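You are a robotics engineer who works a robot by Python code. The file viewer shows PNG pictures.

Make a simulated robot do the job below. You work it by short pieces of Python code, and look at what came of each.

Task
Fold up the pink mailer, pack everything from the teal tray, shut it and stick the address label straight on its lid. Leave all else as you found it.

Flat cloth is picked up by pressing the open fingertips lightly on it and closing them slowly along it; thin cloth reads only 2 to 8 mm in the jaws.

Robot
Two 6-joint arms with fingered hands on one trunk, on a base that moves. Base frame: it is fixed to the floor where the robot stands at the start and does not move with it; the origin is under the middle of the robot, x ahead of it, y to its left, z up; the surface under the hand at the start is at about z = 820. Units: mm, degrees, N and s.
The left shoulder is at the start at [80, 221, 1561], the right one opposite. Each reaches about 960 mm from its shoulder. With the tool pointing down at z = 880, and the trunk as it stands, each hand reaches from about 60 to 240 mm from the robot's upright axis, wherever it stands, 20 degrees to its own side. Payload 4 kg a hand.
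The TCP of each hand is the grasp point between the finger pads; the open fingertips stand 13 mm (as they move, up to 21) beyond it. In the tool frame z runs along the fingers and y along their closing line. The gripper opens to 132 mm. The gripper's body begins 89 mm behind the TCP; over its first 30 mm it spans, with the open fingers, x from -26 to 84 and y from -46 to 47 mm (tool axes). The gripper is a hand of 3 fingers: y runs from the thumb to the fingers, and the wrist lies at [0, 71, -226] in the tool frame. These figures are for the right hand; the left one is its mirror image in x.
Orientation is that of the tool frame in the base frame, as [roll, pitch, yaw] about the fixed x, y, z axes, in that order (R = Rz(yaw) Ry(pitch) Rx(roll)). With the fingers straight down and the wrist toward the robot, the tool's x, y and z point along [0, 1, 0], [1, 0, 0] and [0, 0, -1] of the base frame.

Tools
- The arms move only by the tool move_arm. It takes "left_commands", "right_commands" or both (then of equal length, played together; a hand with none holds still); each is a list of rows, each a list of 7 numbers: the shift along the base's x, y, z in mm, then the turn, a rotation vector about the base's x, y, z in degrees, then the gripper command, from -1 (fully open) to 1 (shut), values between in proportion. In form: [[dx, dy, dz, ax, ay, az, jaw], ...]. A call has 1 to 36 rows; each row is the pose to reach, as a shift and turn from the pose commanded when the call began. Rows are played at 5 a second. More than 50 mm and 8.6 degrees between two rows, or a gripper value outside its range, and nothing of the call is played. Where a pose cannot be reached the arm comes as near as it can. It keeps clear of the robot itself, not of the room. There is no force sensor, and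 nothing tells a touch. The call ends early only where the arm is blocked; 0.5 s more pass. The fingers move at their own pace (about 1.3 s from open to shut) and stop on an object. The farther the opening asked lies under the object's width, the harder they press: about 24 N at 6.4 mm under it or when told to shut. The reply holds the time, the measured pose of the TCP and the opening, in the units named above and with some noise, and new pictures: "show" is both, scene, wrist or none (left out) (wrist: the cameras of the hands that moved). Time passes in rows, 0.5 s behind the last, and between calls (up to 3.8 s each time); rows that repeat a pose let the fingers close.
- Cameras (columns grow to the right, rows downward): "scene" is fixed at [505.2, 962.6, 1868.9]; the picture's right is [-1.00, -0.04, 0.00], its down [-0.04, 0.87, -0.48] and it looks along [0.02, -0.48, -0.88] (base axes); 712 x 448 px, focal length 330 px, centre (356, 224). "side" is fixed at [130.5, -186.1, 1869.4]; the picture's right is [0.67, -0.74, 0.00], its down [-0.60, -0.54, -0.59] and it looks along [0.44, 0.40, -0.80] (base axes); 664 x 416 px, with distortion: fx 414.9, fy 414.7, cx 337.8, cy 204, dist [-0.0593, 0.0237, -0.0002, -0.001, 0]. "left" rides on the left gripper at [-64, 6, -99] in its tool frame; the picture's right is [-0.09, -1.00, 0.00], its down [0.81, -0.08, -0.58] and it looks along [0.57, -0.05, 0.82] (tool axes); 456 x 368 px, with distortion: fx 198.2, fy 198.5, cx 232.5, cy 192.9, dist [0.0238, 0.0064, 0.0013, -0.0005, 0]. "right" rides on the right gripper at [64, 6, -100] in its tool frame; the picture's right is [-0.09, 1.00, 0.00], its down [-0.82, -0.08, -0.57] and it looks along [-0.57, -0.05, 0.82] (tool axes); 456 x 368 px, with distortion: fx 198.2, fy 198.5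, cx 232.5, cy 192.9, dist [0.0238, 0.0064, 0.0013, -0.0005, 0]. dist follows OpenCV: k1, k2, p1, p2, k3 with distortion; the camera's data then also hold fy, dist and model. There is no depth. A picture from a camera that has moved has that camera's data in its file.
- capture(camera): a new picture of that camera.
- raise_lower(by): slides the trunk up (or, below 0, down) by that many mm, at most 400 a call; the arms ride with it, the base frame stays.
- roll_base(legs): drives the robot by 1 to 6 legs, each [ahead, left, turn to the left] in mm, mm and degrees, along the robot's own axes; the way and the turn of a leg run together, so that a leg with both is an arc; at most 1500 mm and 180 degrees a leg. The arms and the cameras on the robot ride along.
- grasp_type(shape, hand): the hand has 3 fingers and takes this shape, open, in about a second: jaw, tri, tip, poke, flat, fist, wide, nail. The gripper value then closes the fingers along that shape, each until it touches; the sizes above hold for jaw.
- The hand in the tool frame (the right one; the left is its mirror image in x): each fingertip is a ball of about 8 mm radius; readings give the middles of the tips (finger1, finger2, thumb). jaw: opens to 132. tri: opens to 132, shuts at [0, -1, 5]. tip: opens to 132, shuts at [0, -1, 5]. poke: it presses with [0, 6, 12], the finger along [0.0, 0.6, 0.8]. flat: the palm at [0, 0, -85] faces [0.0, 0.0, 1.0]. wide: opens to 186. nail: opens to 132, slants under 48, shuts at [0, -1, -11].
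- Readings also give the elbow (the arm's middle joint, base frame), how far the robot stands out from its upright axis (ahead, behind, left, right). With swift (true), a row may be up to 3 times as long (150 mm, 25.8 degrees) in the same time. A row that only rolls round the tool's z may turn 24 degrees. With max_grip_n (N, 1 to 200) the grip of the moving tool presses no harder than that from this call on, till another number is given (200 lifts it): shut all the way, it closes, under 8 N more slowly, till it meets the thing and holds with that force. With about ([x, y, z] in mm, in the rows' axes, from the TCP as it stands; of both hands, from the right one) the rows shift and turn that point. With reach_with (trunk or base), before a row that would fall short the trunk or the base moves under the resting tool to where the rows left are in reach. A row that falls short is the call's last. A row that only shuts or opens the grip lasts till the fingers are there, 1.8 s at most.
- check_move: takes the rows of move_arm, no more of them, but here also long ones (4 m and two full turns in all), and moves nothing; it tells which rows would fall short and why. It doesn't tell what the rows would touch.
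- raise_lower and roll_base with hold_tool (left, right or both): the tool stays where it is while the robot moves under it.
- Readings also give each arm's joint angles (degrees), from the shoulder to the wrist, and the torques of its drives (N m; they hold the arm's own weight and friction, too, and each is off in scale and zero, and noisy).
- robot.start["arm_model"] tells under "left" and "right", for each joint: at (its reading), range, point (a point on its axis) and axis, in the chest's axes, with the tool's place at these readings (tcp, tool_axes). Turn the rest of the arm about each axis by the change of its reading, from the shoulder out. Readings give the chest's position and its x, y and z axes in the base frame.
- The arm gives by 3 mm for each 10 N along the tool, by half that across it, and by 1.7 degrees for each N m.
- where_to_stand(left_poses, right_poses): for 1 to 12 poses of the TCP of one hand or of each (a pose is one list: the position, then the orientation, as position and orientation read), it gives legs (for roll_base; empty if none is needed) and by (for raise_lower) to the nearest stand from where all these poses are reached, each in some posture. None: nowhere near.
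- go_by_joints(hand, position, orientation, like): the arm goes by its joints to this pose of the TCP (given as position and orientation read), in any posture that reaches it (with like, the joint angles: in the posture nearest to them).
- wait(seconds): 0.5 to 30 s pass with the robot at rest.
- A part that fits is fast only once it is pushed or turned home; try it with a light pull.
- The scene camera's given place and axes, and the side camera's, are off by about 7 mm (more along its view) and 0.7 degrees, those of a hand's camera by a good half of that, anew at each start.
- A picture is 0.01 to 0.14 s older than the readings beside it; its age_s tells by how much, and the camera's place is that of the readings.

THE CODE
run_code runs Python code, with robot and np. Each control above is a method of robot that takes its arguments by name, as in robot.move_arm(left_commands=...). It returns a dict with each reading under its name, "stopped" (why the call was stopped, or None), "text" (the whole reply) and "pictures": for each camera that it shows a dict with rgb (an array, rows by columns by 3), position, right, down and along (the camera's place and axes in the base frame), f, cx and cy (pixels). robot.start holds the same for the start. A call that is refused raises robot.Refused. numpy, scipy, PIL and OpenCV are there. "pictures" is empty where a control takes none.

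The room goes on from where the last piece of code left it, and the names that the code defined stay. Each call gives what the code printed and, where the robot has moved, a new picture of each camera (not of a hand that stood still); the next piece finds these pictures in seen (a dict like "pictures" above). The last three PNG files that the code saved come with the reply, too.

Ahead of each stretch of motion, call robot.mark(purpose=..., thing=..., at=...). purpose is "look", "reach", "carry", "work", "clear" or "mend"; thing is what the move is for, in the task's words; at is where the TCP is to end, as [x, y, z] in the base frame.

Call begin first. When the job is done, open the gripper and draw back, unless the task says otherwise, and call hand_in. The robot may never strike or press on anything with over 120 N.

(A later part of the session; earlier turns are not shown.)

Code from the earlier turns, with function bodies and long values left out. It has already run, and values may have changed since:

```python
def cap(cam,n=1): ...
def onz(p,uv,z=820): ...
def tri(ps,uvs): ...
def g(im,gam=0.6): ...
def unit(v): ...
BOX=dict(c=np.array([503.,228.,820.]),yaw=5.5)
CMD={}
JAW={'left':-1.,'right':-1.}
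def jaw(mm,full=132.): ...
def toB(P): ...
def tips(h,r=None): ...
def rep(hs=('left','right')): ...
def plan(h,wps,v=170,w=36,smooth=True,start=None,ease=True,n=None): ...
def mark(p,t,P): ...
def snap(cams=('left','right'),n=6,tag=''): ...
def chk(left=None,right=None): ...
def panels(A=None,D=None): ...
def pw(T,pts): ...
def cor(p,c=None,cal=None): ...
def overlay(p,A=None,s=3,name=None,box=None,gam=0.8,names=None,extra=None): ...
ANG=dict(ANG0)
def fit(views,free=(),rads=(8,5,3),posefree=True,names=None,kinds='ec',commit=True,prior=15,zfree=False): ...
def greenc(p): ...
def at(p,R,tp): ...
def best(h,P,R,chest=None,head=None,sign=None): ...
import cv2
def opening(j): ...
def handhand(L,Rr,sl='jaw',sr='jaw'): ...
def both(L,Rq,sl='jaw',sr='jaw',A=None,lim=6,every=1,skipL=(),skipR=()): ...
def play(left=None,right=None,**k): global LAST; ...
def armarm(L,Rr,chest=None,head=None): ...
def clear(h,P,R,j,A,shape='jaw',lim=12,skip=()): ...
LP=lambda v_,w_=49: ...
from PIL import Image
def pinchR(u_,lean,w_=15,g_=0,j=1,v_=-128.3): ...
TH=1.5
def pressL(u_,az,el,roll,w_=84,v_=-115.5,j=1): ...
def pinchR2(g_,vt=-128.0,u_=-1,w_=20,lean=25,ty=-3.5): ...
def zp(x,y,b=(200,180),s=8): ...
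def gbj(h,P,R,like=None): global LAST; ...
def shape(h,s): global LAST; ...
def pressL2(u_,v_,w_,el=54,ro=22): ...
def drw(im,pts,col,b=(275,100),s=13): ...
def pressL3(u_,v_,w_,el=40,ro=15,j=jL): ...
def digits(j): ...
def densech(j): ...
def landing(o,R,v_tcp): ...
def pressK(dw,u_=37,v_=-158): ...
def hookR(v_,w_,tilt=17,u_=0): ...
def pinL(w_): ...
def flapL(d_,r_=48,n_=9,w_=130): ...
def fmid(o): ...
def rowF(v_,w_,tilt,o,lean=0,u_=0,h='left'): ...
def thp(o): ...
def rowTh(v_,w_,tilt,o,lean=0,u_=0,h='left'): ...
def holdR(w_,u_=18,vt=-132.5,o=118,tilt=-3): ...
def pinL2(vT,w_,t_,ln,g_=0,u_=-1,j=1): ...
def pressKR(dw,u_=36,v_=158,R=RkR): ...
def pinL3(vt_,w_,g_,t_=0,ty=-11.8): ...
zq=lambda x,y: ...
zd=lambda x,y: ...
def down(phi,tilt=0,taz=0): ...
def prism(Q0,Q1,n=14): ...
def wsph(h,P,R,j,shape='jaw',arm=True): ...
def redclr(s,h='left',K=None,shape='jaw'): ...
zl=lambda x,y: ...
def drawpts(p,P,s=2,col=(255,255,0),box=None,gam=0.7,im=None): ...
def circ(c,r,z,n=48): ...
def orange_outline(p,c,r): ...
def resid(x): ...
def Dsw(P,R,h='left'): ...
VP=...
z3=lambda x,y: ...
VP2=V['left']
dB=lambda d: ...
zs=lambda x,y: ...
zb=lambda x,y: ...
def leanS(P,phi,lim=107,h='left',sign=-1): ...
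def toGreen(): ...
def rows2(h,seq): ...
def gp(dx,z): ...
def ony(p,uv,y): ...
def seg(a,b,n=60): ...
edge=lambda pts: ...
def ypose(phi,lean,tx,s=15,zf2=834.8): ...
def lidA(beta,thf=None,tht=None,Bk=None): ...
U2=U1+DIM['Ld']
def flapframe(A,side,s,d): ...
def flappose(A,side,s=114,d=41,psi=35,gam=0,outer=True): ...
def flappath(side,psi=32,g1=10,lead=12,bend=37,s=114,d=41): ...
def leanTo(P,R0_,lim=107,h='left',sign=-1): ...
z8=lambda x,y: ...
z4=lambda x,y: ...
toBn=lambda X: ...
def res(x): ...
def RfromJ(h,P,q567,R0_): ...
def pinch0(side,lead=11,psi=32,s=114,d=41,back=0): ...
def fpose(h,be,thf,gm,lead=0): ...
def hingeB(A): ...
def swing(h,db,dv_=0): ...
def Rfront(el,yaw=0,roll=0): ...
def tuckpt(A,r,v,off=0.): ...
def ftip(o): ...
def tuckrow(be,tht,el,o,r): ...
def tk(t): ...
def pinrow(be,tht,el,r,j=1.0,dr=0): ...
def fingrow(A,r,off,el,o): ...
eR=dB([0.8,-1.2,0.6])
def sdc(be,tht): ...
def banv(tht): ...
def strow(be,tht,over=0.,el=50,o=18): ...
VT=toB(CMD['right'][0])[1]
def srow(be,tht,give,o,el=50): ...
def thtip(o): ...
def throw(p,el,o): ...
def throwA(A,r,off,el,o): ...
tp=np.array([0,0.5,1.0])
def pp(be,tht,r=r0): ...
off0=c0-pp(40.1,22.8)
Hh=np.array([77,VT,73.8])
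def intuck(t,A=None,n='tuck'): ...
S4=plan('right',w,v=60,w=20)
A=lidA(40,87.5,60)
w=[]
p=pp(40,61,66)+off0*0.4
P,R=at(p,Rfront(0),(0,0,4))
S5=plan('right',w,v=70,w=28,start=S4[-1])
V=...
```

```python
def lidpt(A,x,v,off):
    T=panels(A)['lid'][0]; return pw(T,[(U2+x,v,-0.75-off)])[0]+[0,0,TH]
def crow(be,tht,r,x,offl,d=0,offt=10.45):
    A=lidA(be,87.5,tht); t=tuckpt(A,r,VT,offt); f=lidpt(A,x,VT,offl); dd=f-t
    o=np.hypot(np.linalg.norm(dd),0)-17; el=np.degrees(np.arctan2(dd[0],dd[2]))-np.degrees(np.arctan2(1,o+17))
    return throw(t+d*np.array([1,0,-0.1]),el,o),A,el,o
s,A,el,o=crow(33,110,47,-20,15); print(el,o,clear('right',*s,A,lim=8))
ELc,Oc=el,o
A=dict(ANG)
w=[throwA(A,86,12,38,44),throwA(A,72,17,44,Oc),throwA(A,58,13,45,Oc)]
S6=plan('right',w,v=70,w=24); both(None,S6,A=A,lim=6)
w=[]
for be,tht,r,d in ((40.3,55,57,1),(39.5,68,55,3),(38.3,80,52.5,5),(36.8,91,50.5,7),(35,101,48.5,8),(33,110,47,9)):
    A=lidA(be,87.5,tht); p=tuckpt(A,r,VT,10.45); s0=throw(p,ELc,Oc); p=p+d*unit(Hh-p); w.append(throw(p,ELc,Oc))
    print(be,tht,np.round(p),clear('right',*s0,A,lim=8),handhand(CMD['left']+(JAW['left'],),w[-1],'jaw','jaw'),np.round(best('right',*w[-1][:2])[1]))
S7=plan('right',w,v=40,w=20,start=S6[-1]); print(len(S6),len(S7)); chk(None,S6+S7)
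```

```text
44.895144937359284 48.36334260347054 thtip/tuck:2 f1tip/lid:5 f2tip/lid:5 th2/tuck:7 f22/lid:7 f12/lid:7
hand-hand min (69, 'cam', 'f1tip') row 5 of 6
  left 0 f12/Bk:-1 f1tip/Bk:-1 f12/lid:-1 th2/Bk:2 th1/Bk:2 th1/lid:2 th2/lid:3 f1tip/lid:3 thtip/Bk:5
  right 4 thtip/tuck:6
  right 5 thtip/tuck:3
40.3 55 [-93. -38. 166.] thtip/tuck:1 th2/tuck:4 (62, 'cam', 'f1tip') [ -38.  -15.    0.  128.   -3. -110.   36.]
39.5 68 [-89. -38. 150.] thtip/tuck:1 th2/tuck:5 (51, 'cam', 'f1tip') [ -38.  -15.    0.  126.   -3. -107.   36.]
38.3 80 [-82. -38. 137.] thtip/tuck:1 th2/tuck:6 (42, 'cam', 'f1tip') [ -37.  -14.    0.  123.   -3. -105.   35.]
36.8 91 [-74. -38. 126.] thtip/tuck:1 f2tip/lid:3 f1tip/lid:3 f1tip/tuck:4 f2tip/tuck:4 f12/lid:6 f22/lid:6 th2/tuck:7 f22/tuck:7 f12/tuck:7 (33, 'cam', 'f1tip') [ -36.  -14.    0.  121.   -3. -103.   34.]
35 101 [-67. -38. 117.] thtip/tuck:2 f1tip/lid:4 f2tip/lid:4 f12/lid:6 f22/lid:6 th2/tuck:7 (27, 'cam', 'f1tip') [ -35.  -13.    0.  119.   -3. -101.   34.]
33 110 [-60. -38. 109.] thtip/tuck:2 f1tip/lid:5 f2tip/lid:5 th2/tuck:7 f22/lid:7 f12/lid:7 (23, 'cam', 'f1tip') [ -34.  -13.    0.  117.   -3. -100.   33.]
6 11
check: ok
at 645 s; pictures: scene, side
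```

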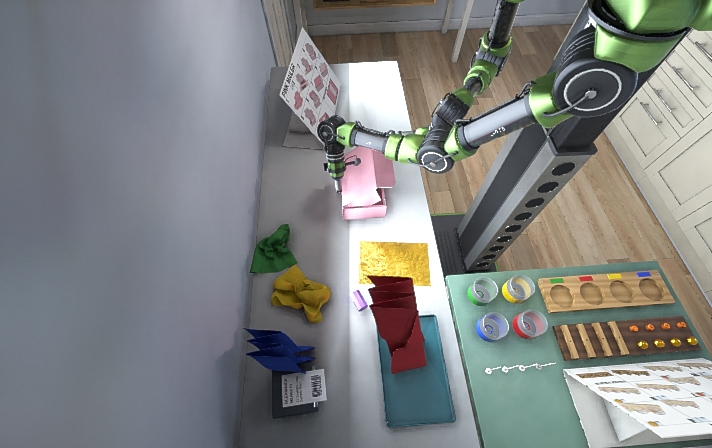

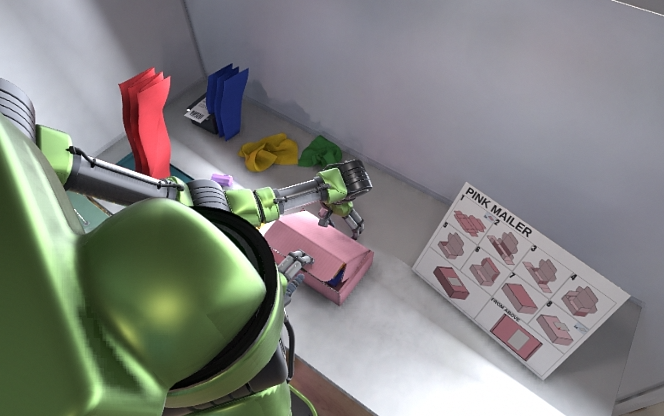

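```python
Oc=53; ELc=44
A=dict(ANG)
w=[throwA(A,86,12,37,48),throwA(A,72,17,43,Oc),throwA(A,58,13,44,Oc)]
w=[x+(70,) for x in w]
for be,tht,r,d in ((40.3,55,57,1),(39.5,68,55,3),(38.3,80,52.5,5),(36.8,91,50.5,7),(35,101,48.5,8),(33.5,109,47,9)):
    A=lidA(be,87.5,tht); p=tuckpt(A,r,VT,10.45); p=p+d*unit(Hh-p); w.append(throw(p,ELc,Oc)+(42,))
S7=plan('right',w,v=40,w=24); print(len(S7),min(handhand(CMD['left']+(JAW['left'],),s,'jaw','jaw') for s in S7),min(armarm(CMD['left'],s) for s in S7))
if chk(None,S7):
    mark('work','pink mailer: swing the tuck in over the front wall',S7[-1][0])
    play(None,S7); rep()
    V=snap(('left','right','scene','side'),4)
    ANG.update(A); BOX['c']+=dB([4,0,0])
    for nm,c,bx,s_ in (('r.png','right',None,2),('sc.png','scene',(310,130,430,240),6),('sd.png','side',(260,190,390,320),6)): overlay(V[c],ANG,s_,nm,box=bx)
```

```text
15 (20, 'cam', 'f1tip') 126
check: ok
t 648.3 stopped None chest [48.0, 200.0, 1491.6]
left tcpB [95.5 -8.4 61.1] err [ 1.   0.4 -2.4] [0.2 0.  0.1] open 60.0 jaw
   tips tool [[-11.3, 37.8, 5.4], [12.6, 38.6, 5.4], [0.0, -39.7, 4.3]] 
   tips box [[87.6, -47.4, 63.5], [111.5, -46.0, 63.7], [92.1, 29.4, 48.8]]
   q [-28.8, 30.0, 0.0, 55.0, -23.4, -100.8, -56.6] tau [-2.3, 17.21, -1.35, 5.7, 0.09, -0.52, -0.46]
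right tcpB [-38.2 -37.1 139.4] err [ 1.6 -0.8  1. ] [-0.1  0.6 -0.3] open 52.6 jaw
   tips tool [[11.7, 33.7, 6.1], [-11.8, 33.8, 4.8], [0.6, -36.5, 3.6]] 
   tips box [[-10.1, -25.6, 159.1], [-11.1, -49.1, 160.1], [-61.2, -36.4, 110.9]]
   q [-34.3, -13.1, 0.0, 118.3, -3.1, -100.6, 33.1] tau [0.09, 8.13, 0.23, 7.05, -0.51, 1.15, -0.07]
at 648 s; pictures: scene, right, side, r.png, sc.png, sd.png
```

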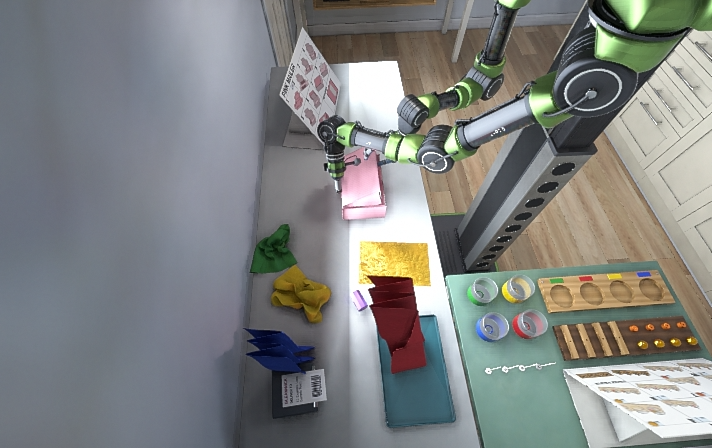

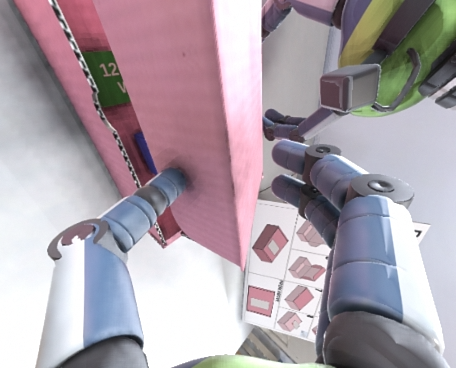

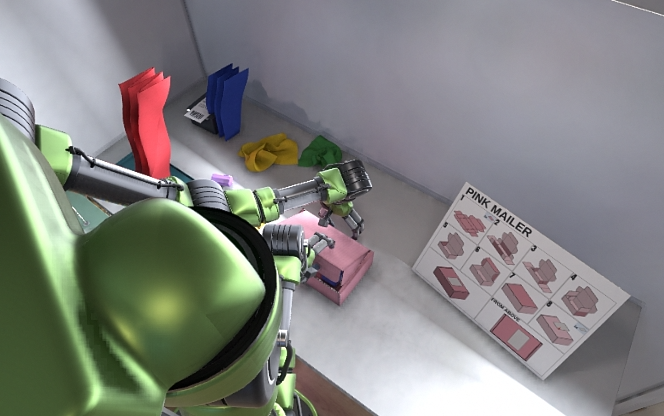

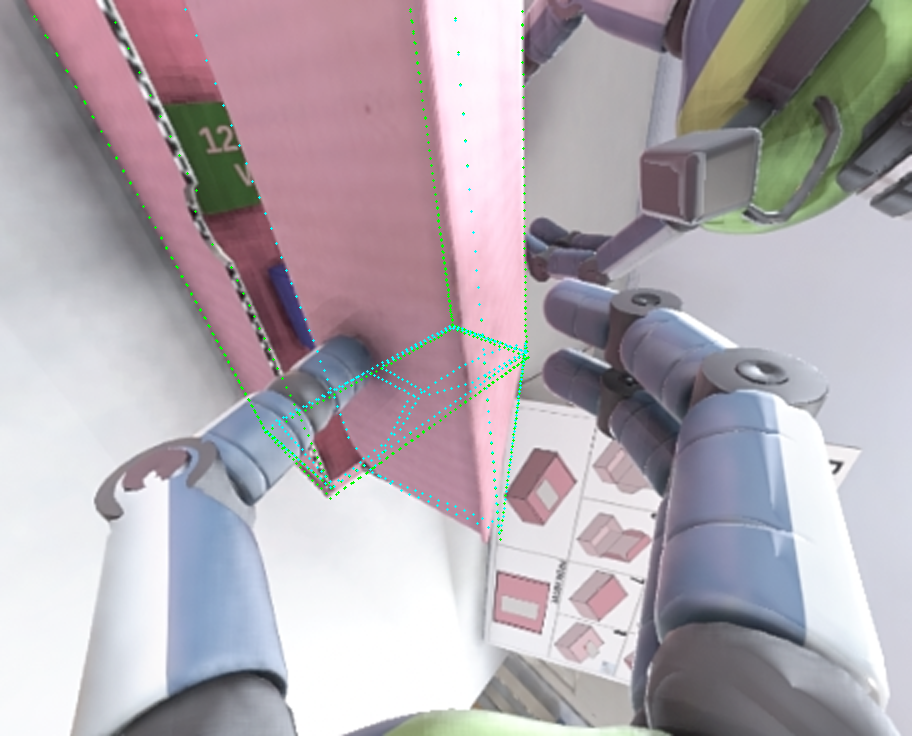

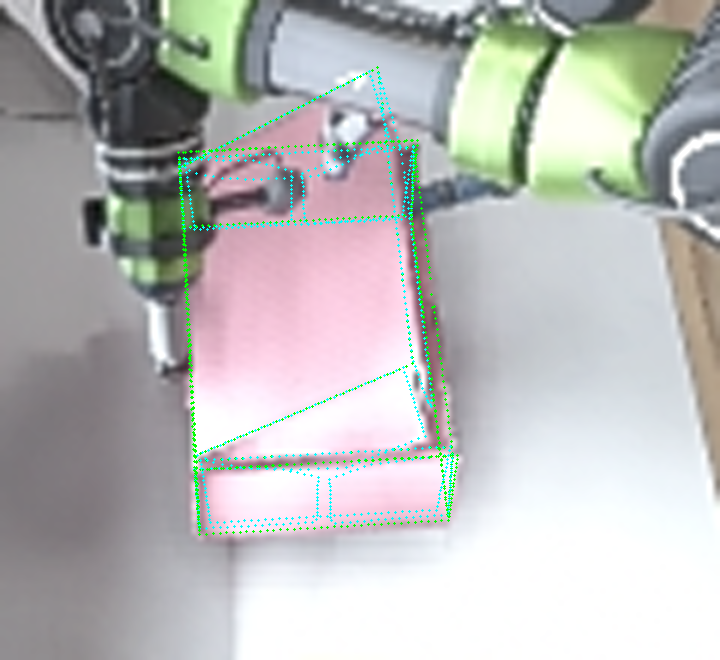

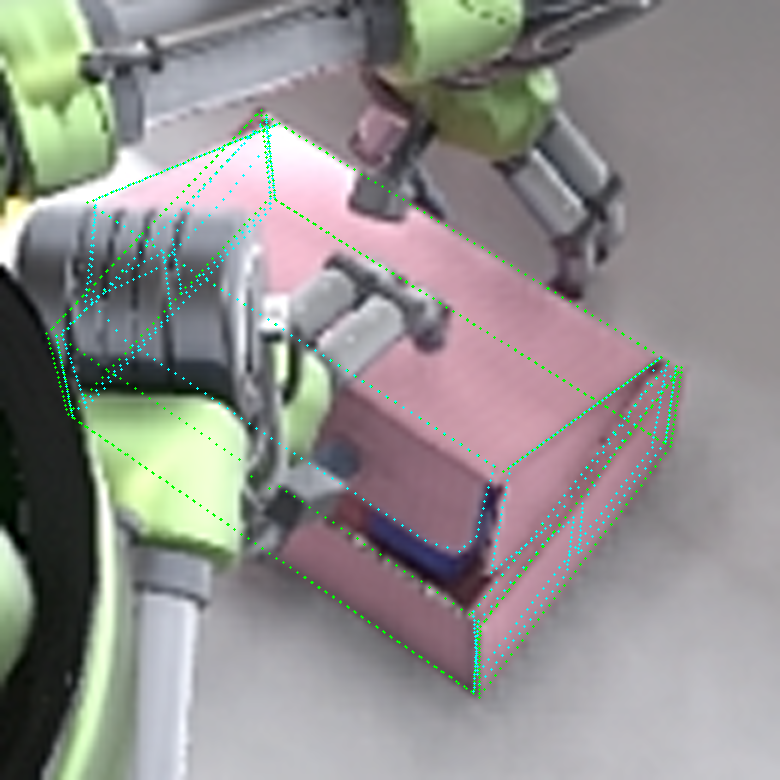

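```python
BOX['c']-=dB([2.5,0,0]); ANG.update(lidA(31.5,87.5,108))
fit([V['right'],V['scene'],V['side']],('lid','tuck'),rads=(4,3,2))
for nm,c,bx,s_ in (('r.png','right',None,2),('sc.png','scene',(310,130,430,240),6),('sd.png','side',(260,190,390,320),6)): overlay(V[c],ANG,s_,nm,box=bx)
print('tip',tuckpt(ANG,68,0,2.5),'radius',np.linalg.norm((tuckpt(ANG,68,0,2.5)-Hh)[[0,2]]))
print([intuck(t) for t in tips('right')],[intuck(t,n='lid') for t in tips('right')])
```

```text
fit n [49, 11, 58] med 0.18 c [520.38 230.07 822.  ] yaw 6.08 {'lid': 58.5, 'tuck': 112.6}
tip [-63.4    0.    84.71] radius 140.81965368607317
[array([-13.5, -25.6, -36. ]), array([-14.3, -49.1, -35. ]), array([ 42.1, -36.8,   7. ])] [array([-28.1, -25.6,  26.3]), array([-26.8, -49.1,  26.7]), array([ -9.8, -36.8, -41.5])]
at 648 s; pictures: r.png, sc.png, sd.png
```

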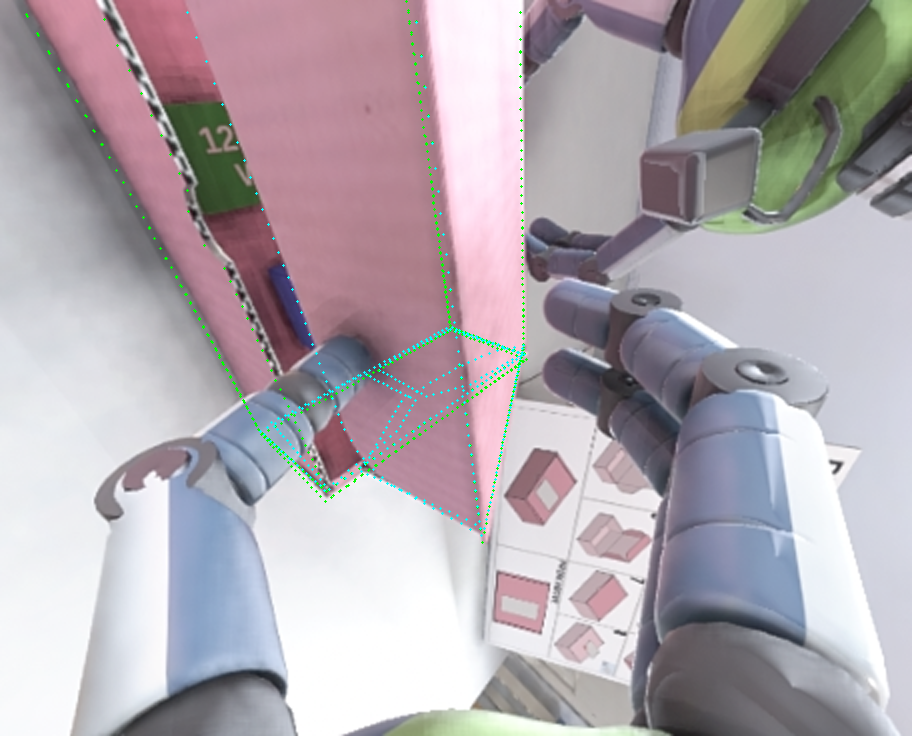

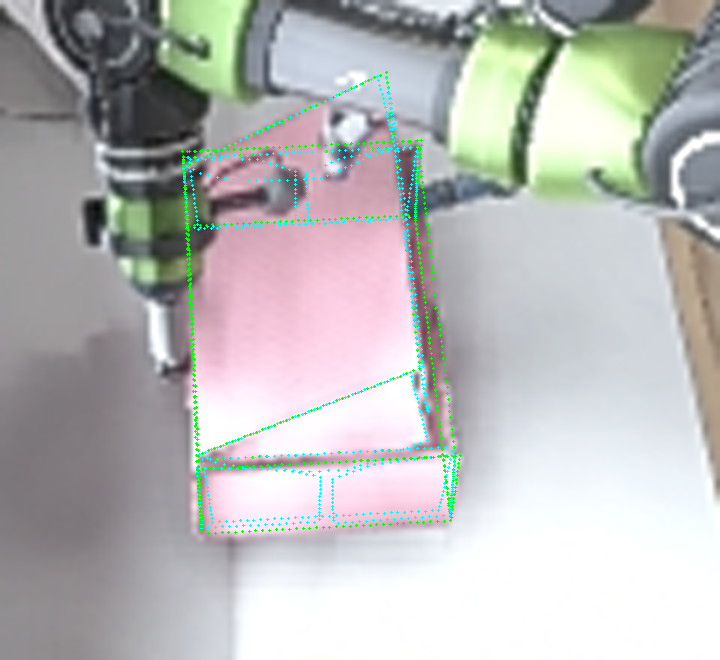

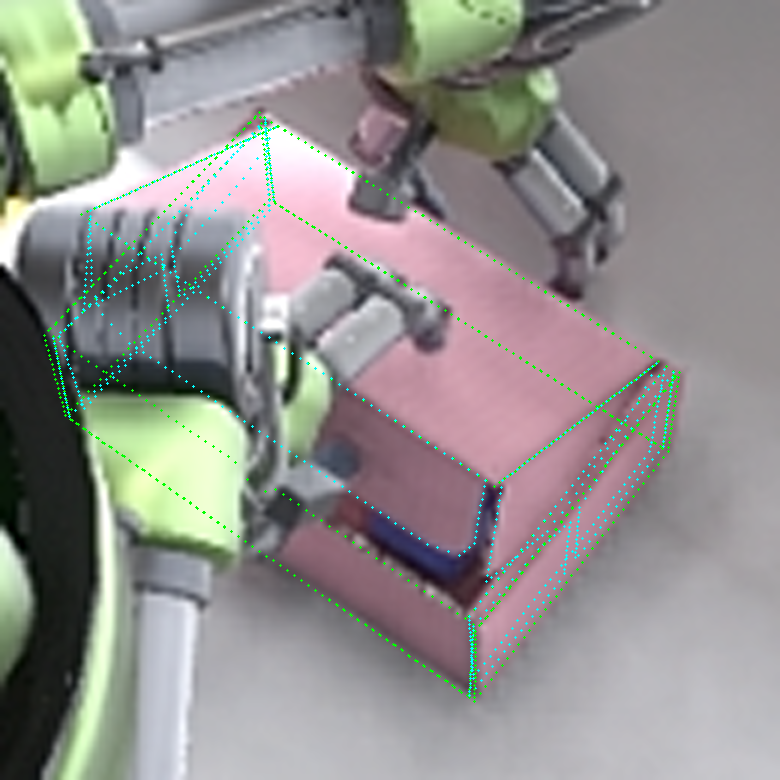

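```python
def rotH(p,db):
    a=np.radians(db); d=np.array(p,float)-Hh; c,s=np.cos(a),np.sin(a)
    return Hh+np.array([d[0]*c+d[2]*s,d[1],-d[0]*s+d[2]*c])
def tfrow(t,f):
    dd=np.array(f)-np.array(t); L=np.hypot(dd[0],dd[2]); o=L-17; el=np.degrees(np.arctan2(dd[0],dd[2]))-np.degrees(np.arctan2(1,L))
    return throw((t[0],VT,t[2]),el,o),round(el,1),round(o,1)
P0,R0c=CMD['right']; t0=toB(P0+eR+R0c@thtip(53)); print(t0, rotH(t0,-9))
w=[]
for be,offl in ((28.5,18),(25.5,12),(22.5,9.5)):
    A=lidA(be,87.5,112); t=rotH(t0,be-31.5)+[-0.25*(31.5-be),0,0]; f=lidpt(A,-27,VT,offl); s,el,o=tfrow(t,f); w.append(s)
    print(be,np.round(t),np.round(f),el,o,clear('right',s[0]-dB([3,0,0]),*s[1:],A,lim=8),np.round(tuckpt(A,68,0,2.5)))
S8=plan('right',w,v=30,w=20,n=4,ease=False); print([round(opening(s[2]),1) for s in S8])
if chk(None,S8):
    mark('work','pink mailer: guide the tuck in behind the front wall',S8[-1][0])
    play(None,S8); rep(('right',))
    V=snap(('right','scene','side'),4)
    ANG.update(A)
    fit([V['right'],V['scene'],V['side']],('lid','tuck'),rads=(4,3,2))
    for nm,c,bx,s_ in (('r.png','right',None,2),('sc.png','scene',(310,130,430,240),6),('sd.png','side',(260,190,390,320),6)): overlay(V[c],ANG,s_,nm,box=bx)
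    print('tip',tuckpt(ANG,68,0,2.5),[intuck(t) for t in tips('right')],[intuck(t,n='lid') for t in tips('right')])
```

```text
[-62.61 -37.84 110.64] [-66.65 -37.84  88.34]
28.5 [-65. -38. 103.] [-21. -38. 148.] 43.7 46.0 thtip/tuck:0 th2/tuck:6 f2tip/lid:6 f1tip/lid:6 [-64.   0.  77.]
25.5 [-67. -38.  96.] [-27. -38. 138.] 42.8 40.8 f1tip/lid:1 f2tip/lid:1 thtip/tuck:1 f12/lid:4 f22/lid:4 th2/tuck:6 [-64.   0.  70.]
22.5 [-69. -38.  88.] [-31. -38. 130.] 41.2 38.9 f1tip/lid:-2 f2tip/lid:-2 f12/lid:1 f22/lid:1 thtip/tuck:2 thtip/F:5 th2/F:7 th2/tuck:7 [-64.   0.  63.]
[48.3, 44.1, 40.5, 38.9]
check: ok
t 649.7 stopped None chest [48.1, 200.3, 1491.6]
right tcpB [-54.9 -37.4 113.5] err [-1.  -1.1  1.7] [-0.2  0.5 -0.5] open 38.5 jaw
   tips tool [[11.8, 26.9, 5.1], [-12.0, 26.5, 5.2], [-0.3, -29.4, 4.0]] 
   tips box [[-33.1, -25.7, 130.2], [-33.5, -49.5, 129.9], [-71.5, -37.6, 88.9]]
   q [-37.3, -16.5, 0.0, 115.5, -5.3, -92.5, 36.7] tau [-0.08, 5.6, 0.31, 7.62, -0.52, 0.7, 0.01]
fit n [50, 1, 59] med 0.24 c [518.54 228.7  822.  ] yaw 6.09 {'lid': 67.1, 'tuck': 112.6}
tip [-63.47   0.    63.62] [array([  1.3, -24.5, -28.6]), array([  1.6, -48.3, -28.2]), array([ 42.8, -36.4,   9.5])] [array([-26.9, -24.5,   9.8]), array([-26.7, -48.3,   9.4]), array([ -7.7, -36.4, -43.1])]
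at 650 s; pictures: scene, right, side, r.png, sc.png, sd.png
```

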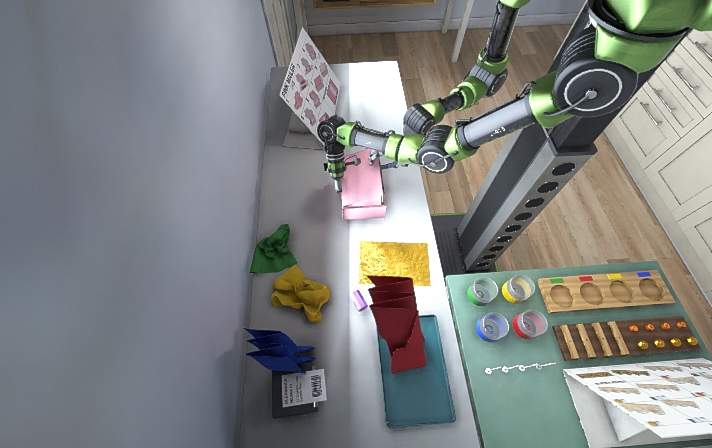

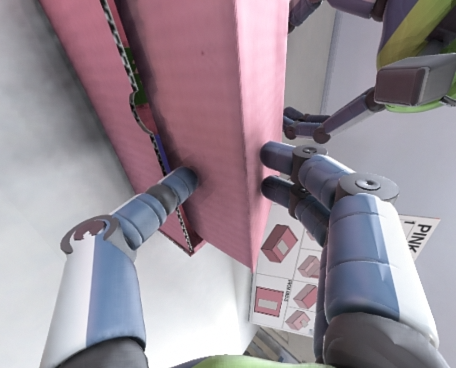

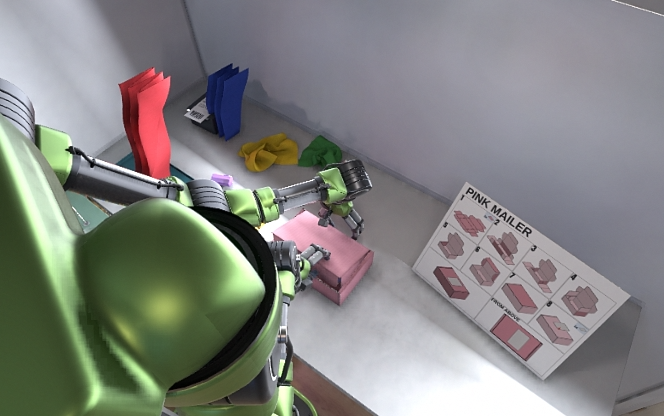

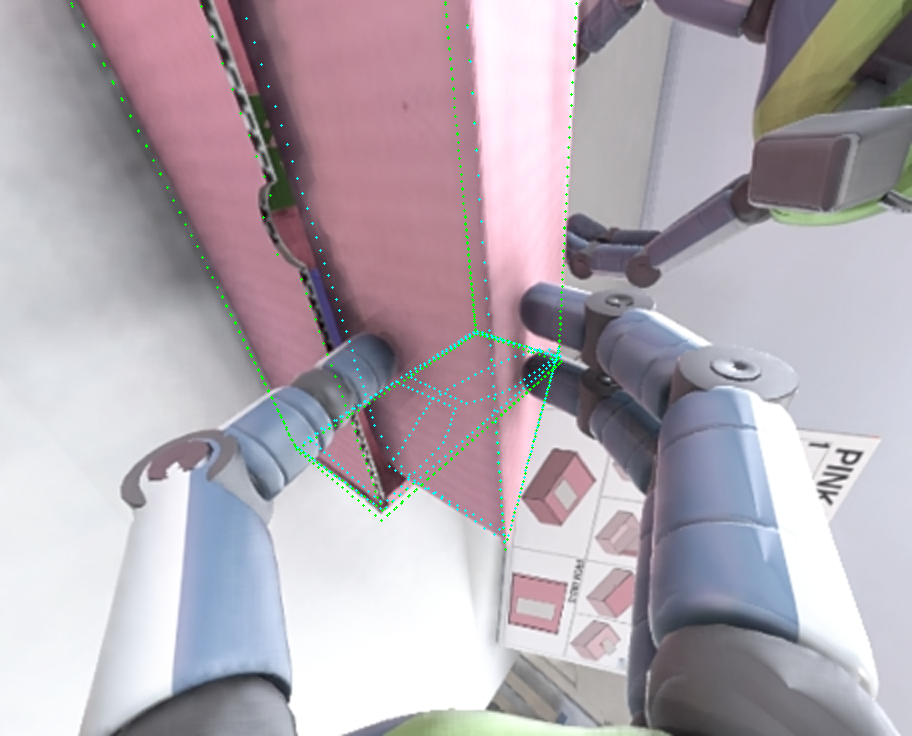

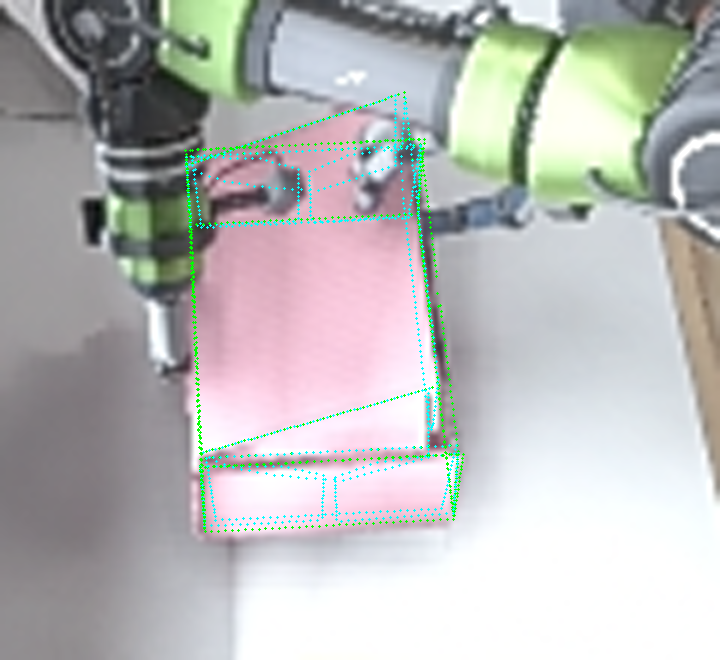

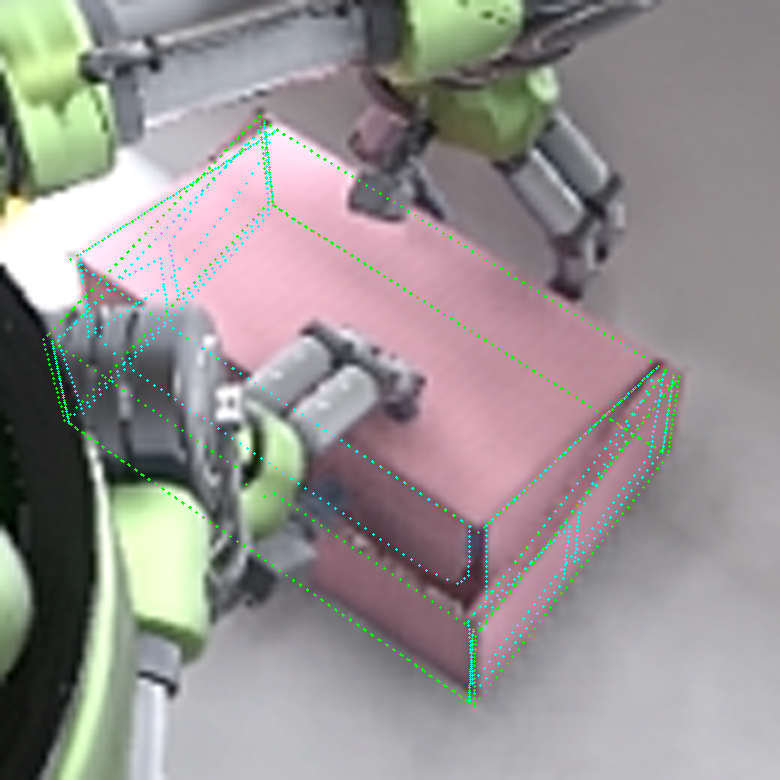

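```python
w=[]
for be,t,x,offl in ((21.5,(-82,0,90),-28,8.5),(17,(-94,0,82),-29,8),(10,(-100,0,68),-30,7.5),(3,(-100,0,52),-31,7.5),(-1,(-100,0,43),-31,7)):
    A=lidA(be,87.5,90+be*0.6); f=lidpt(A,x,VT,offl); s,el,o=tfrow(t,f); w.append(s)
    print(be,np.round(f),el,o,clear('right',*s,A,lim=8,skip=('lid',)),np.round(best('right',*s[:2])[1]))
S9=plan('right',w,v=36,w=20); print(len(S9),[round(opening(s[2]),1) for s in S9])
both(None,S9,A=lidA(0,87.5,90),skipR=('lid','tuck'),skipL=('lid','Bk'))
if chk(None,S9):
    mark('work','pink mailer: press the lid shut',S9[-1][0])
    play(None,S9); rep(('right',))
    V=snap(('right','left','scene','side'),4)
    ANG.update(lidA(0,87.5,90))
    fit([V['right'],V['scene'],V['side']],('lid',),rads=(4,3,2))
    for nm,c,bx,s_ in (('r.png','right',None,2),('sc.png','scene',(310,130,430,240),6),('sd.png','side',(260,190,390,320),6)): overlay(V[c],ANG,s_,nm,box=bx,names=('lid','F','oL','oR'))
    print([intuck(t,n='lid') for t in tips('right')])
```

```text
21.5 [-32. -38. 127.] 53.1 45.1 thtip/tuck:5 [ -33.  -11.    0.  114.    2. -106.   33.]
17 [-35. -38. 117.] 58.5 51.9  [ -31.   -9.    0.  112.    5. -110.   32.]
10 [-38. -38. 103.] 60.0 53.7  [ -31.   -9.    0.  110.    5. -109.   32.]
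3 [-40. -38.  88.] 58.1 53.2  [ -32.  -11.    0.  108.    4. -105.   33.]
-1 [-41. -38.  80.] 57.6 52.7  [ -32.  -11.    0.  107.    4. -103.   33.]
11 [39.9, 42.0, 44.1, 47.3, 51.7, 52.7, 53.6, 53.5, 53.2, 52.9, 52.7]
hand-hand min (45, 'cam', 'f12') row 1 of 11
  right 0 thtip/F:6
  right 1 thtip/F:5
check: ok
t 652.5 stopped None chest [49.1, 201.6, 1492.1]
right tcpB [-71.8 -37.   66.7] err [ 1.3 -0.7  2. ] [-0.1  0.2 -0.2] open 52.7 jaw
   tips tool [[11.9, 35.5, 5.5], [-12.3, 35.3, 4.7], [-0.2, -35.6, 5.2]] 
   tips box [[-38.8, -25.2, 80.9], [-39.4, -49.4, 81.6], [-99.1, -37.1, 43.3]]
   q [-32.4, -11.4, 0.0, 107.7, 4.1, -102.8, 32.9] tau [-0.19, 4.23, 0.58, 6.25, -0.06, -0.49, 0.09]
fit n [33, 3, 56] med 0.23 c [514.53 228.69 822.  ] yaw 6.74 {'lid': 91.0}
[array([-36.6, -25.2,   9.1]), array([-35.7, -49.4,   9.7]), array([ 24.6, -36.5, -27.4])]
at 652 s; pictures: scene, right, side, r.png, sc.png, sd.png
```

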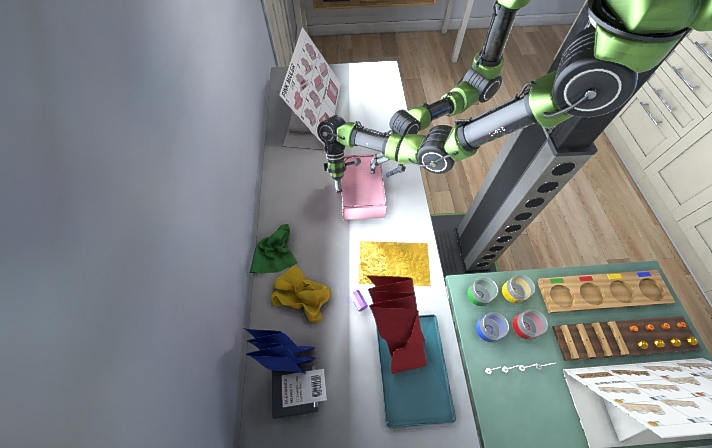

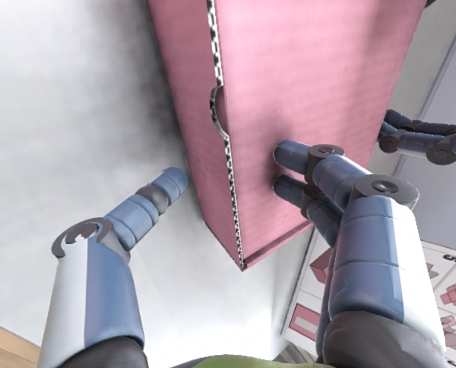

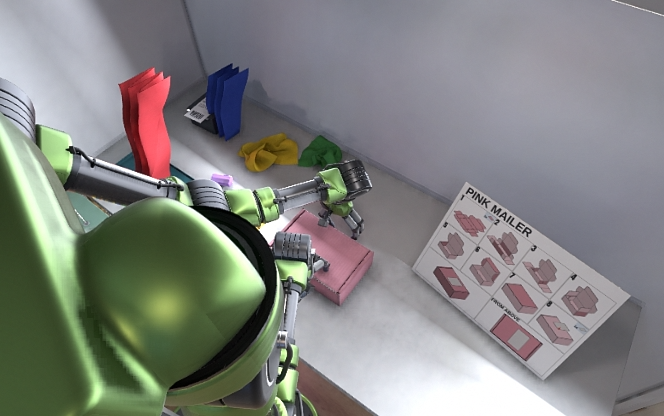

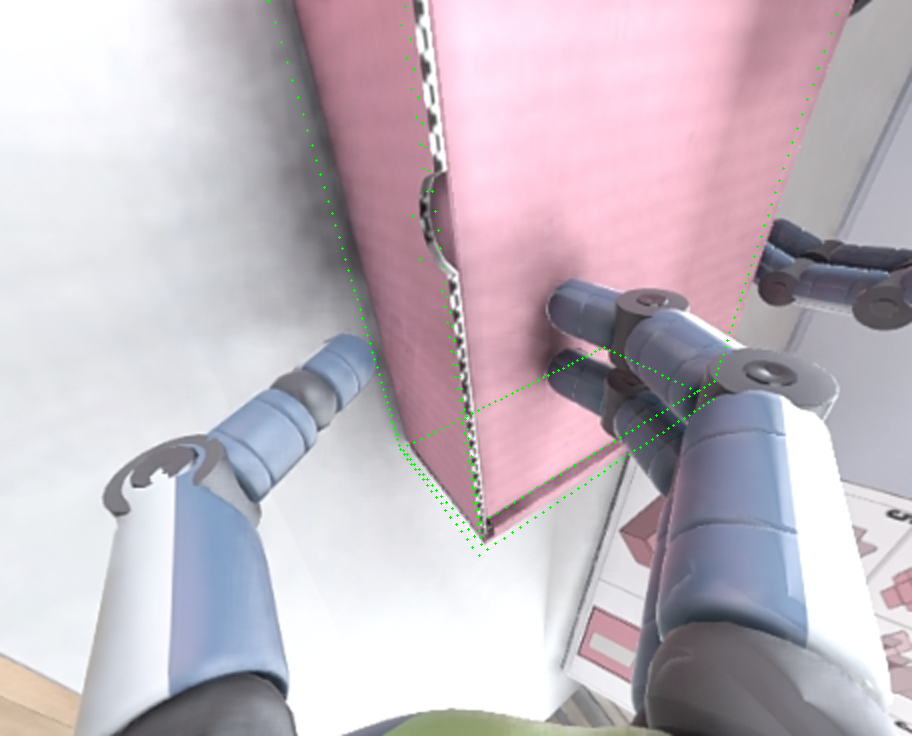

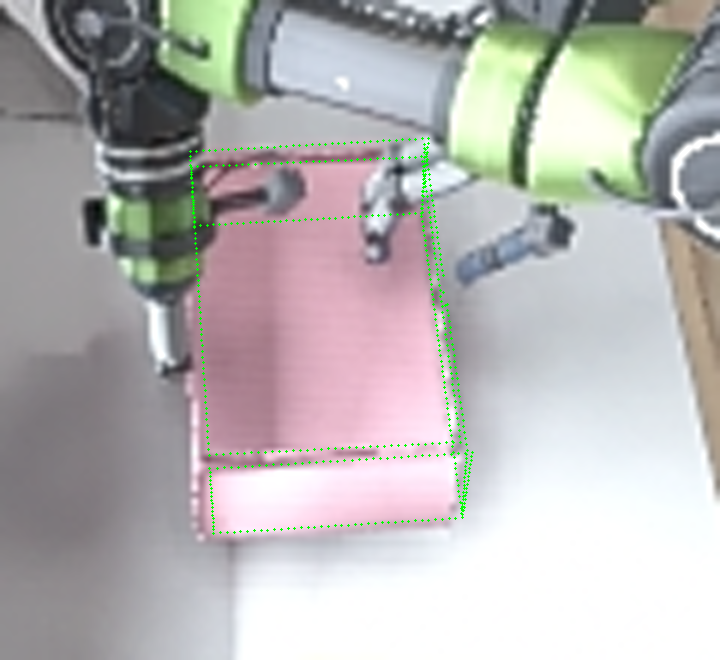

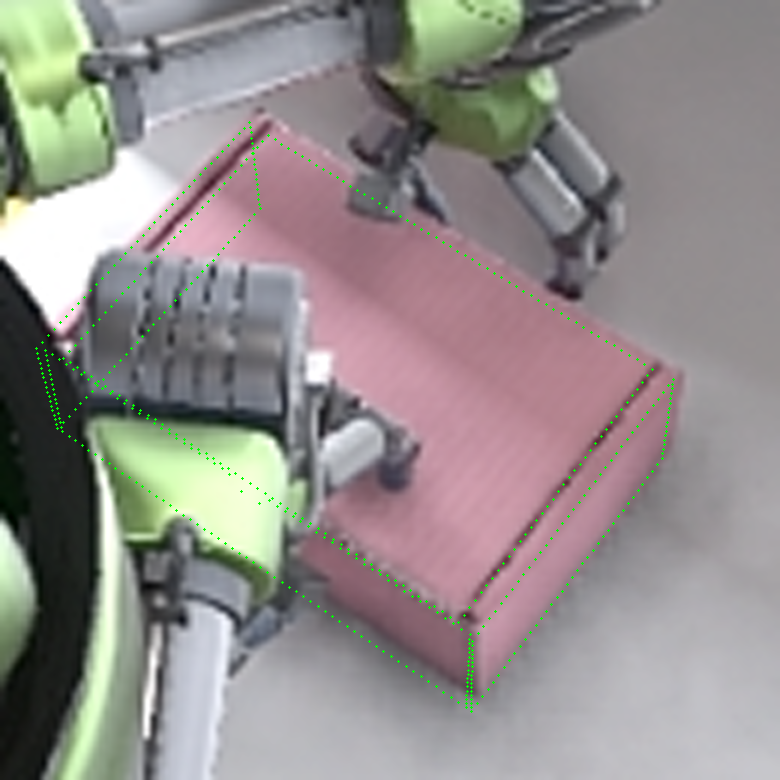

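```python
BOX['c'][:2]=[520.8,229.8]; BOX['yaw']=6.1; ANG.update(lidA(0,87.5,90))
S0=robot.start['pictures']
sc=cap('scene',10); sd=cap('side',10); sc['cam']='scene'; sd['cam']='side'
def crop(p,b,s,gam=0.7): return cv2.resize(g(p['rgb'],gam)[b[1]:b[3],b[0]:b[2]],None,fx=s,fy=s,interpolation=cv2.INTER_CUBIC)
Image.fromarray(np.hstack([crop(S0['scene'],(240,190,345,330),6),crop(sc,(240,190,345,330),6)])).save('a.png')
Image.fromarray(np.vstack([crop(S0['side'],(225,115,385,195),7),crop(sd,(225,115,385,195),7)])).save('b.png')
Image.fromarray(np.hstack([crop(sc,(235,315,345,430),7),crop(sd,(170,55,270,170),7)])).save('c.png')
s0=dict(S0['scene']); s0['cam']='scene'
print(greenc(s0),greenc(sc))
```

```text
(array([777.34, 442.37, 845.  ]), 808) (array([809.97, 513.69, 845.  ]), 1346)
at 652 s; pictures: a.png, b.png, c.png
```

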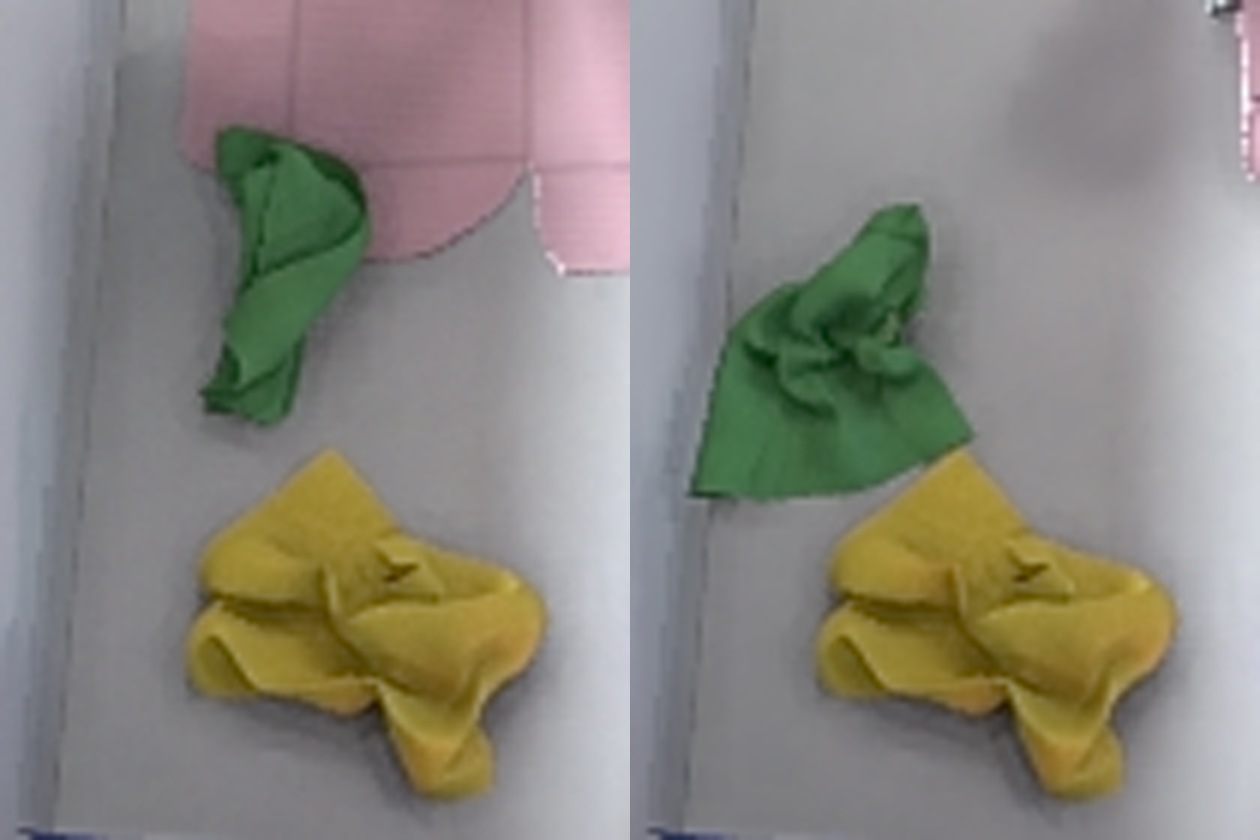

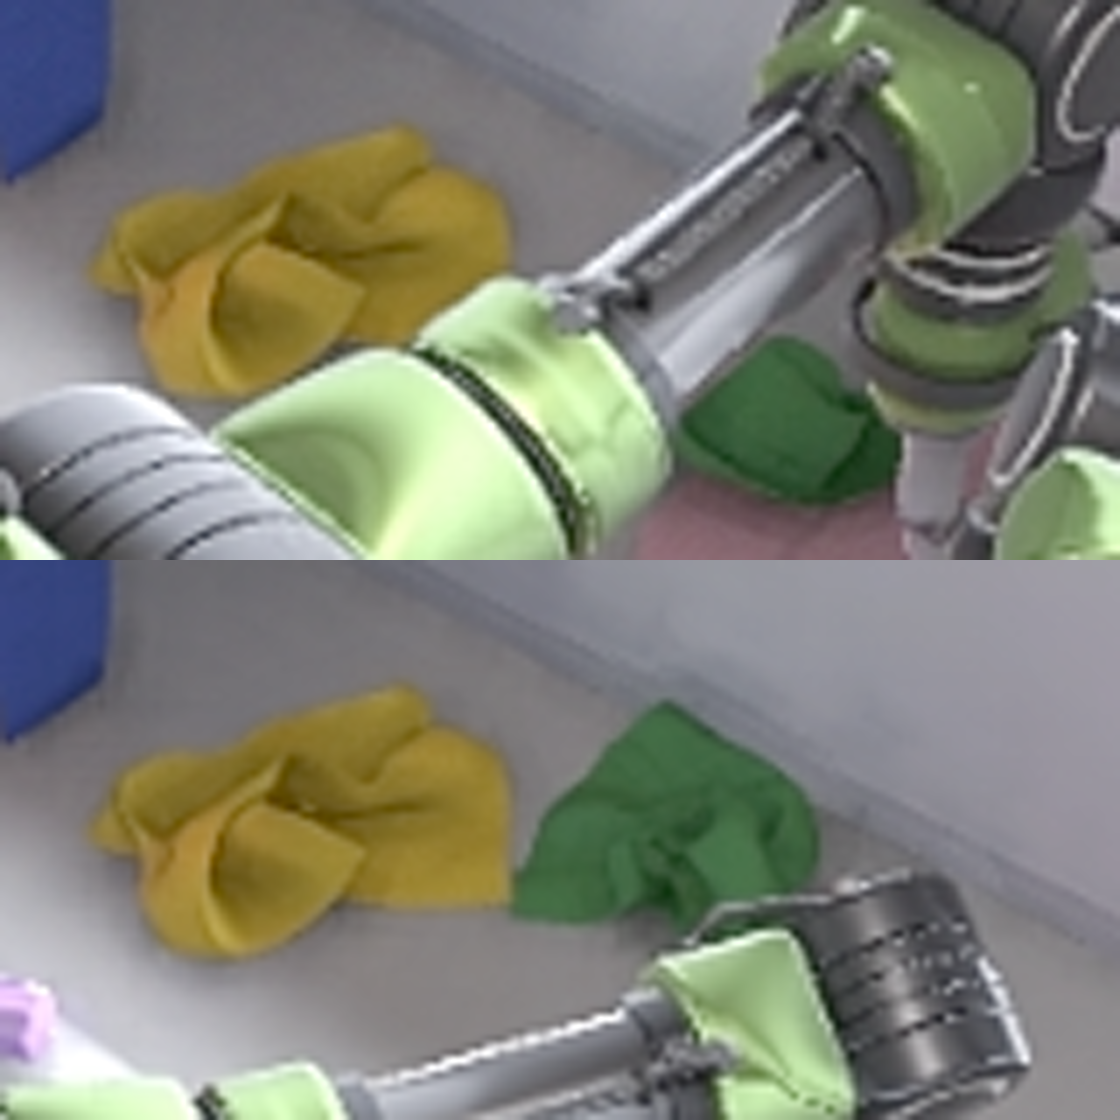

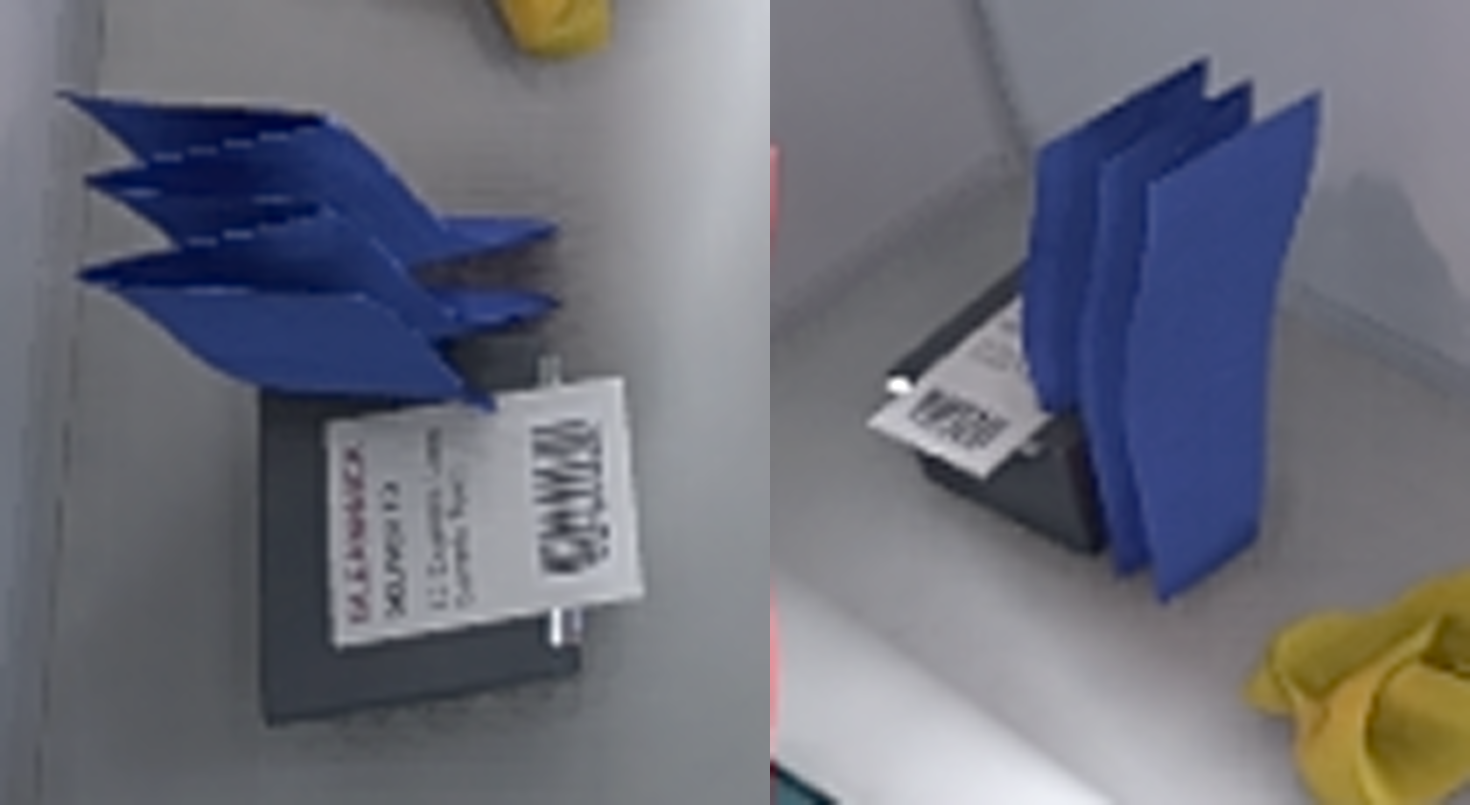

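```python
qs,qd=cor(sc),cor(sd)
zs=lambda x,y: zp(x,y,(235,315),7); zd=lambda x,y: zp(x-770,y,(170,55),7)
print(tri([qs,qd],[zs(642,597),zd(868,422)])); print(tri([qs,qd],[zs(621,378),zd(985,477)]))
print(onz(qs,[zs(642,597),zs(621,378),zs(327,422),zs(337,647),zs(555,645),zs(548,357),zs(268,722),zs(580,672),zs(495,410)],901))
zg=lambda x,y: zp(x-630,y,(240,190),6)
print(onz(qs,[zg(850,330),zg(905,210),zg(820,290),zg(920,300),zg(750,340),zg(880,370)],845))
print(onz(qs,[zg(692,495),zg(972,438),zg(730,330)],824))
Image.fromarray(np.hstack([cv2.resize(g(VP['rgb'],0.7),None,fx=2,fy=2,interpolation=cv2.INTER_CUBIC),cv2.resize(g(VP2['rgb'],0.7),None,fx=2,fy=2,interpolation=cv2.INTER_CUBIC)])).save('a.png')
Image.fromarray(crop(sd,(405,175,635,385),5)).save('b.png')
```

```text
(array([586.48, 949.37, 895.34]), [array([-0.2, -0.1]), array([-0.1,  0. ])])
(array([602.04, 874.4 , 894.02]), [array([-0.3, -0.1]), array([-0.2,  0.1])])
[[585.54 949.61 901.  ]
 [600.55 875.32 901.  ]
 [712.01 896.2  901.  ]
 [696.34 971.18 901.  ]
 [616.14 966.7  901.  ]
 [629.67 869.17 901.  ]
 [717.68 996.06 901.  ]
 [606.03 974.89 901.  ]
 [647.97 888.93 901.  ]]
[[806.44 484.93 845.  ]
 [786.83 404.8  845.  ]
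 [828.19 460.12 845.  ]
 [769.   463.88 845.  ]
 [862.82 493.92 845.  ]
 [785.16 509.21 845.  ]]
[[884.39 581.35 824.  ]
 [731.66 539.69 824.  ]
 [883.13 478.4  824.  ]]
at 652 s; pictures: a.png, b.png
```

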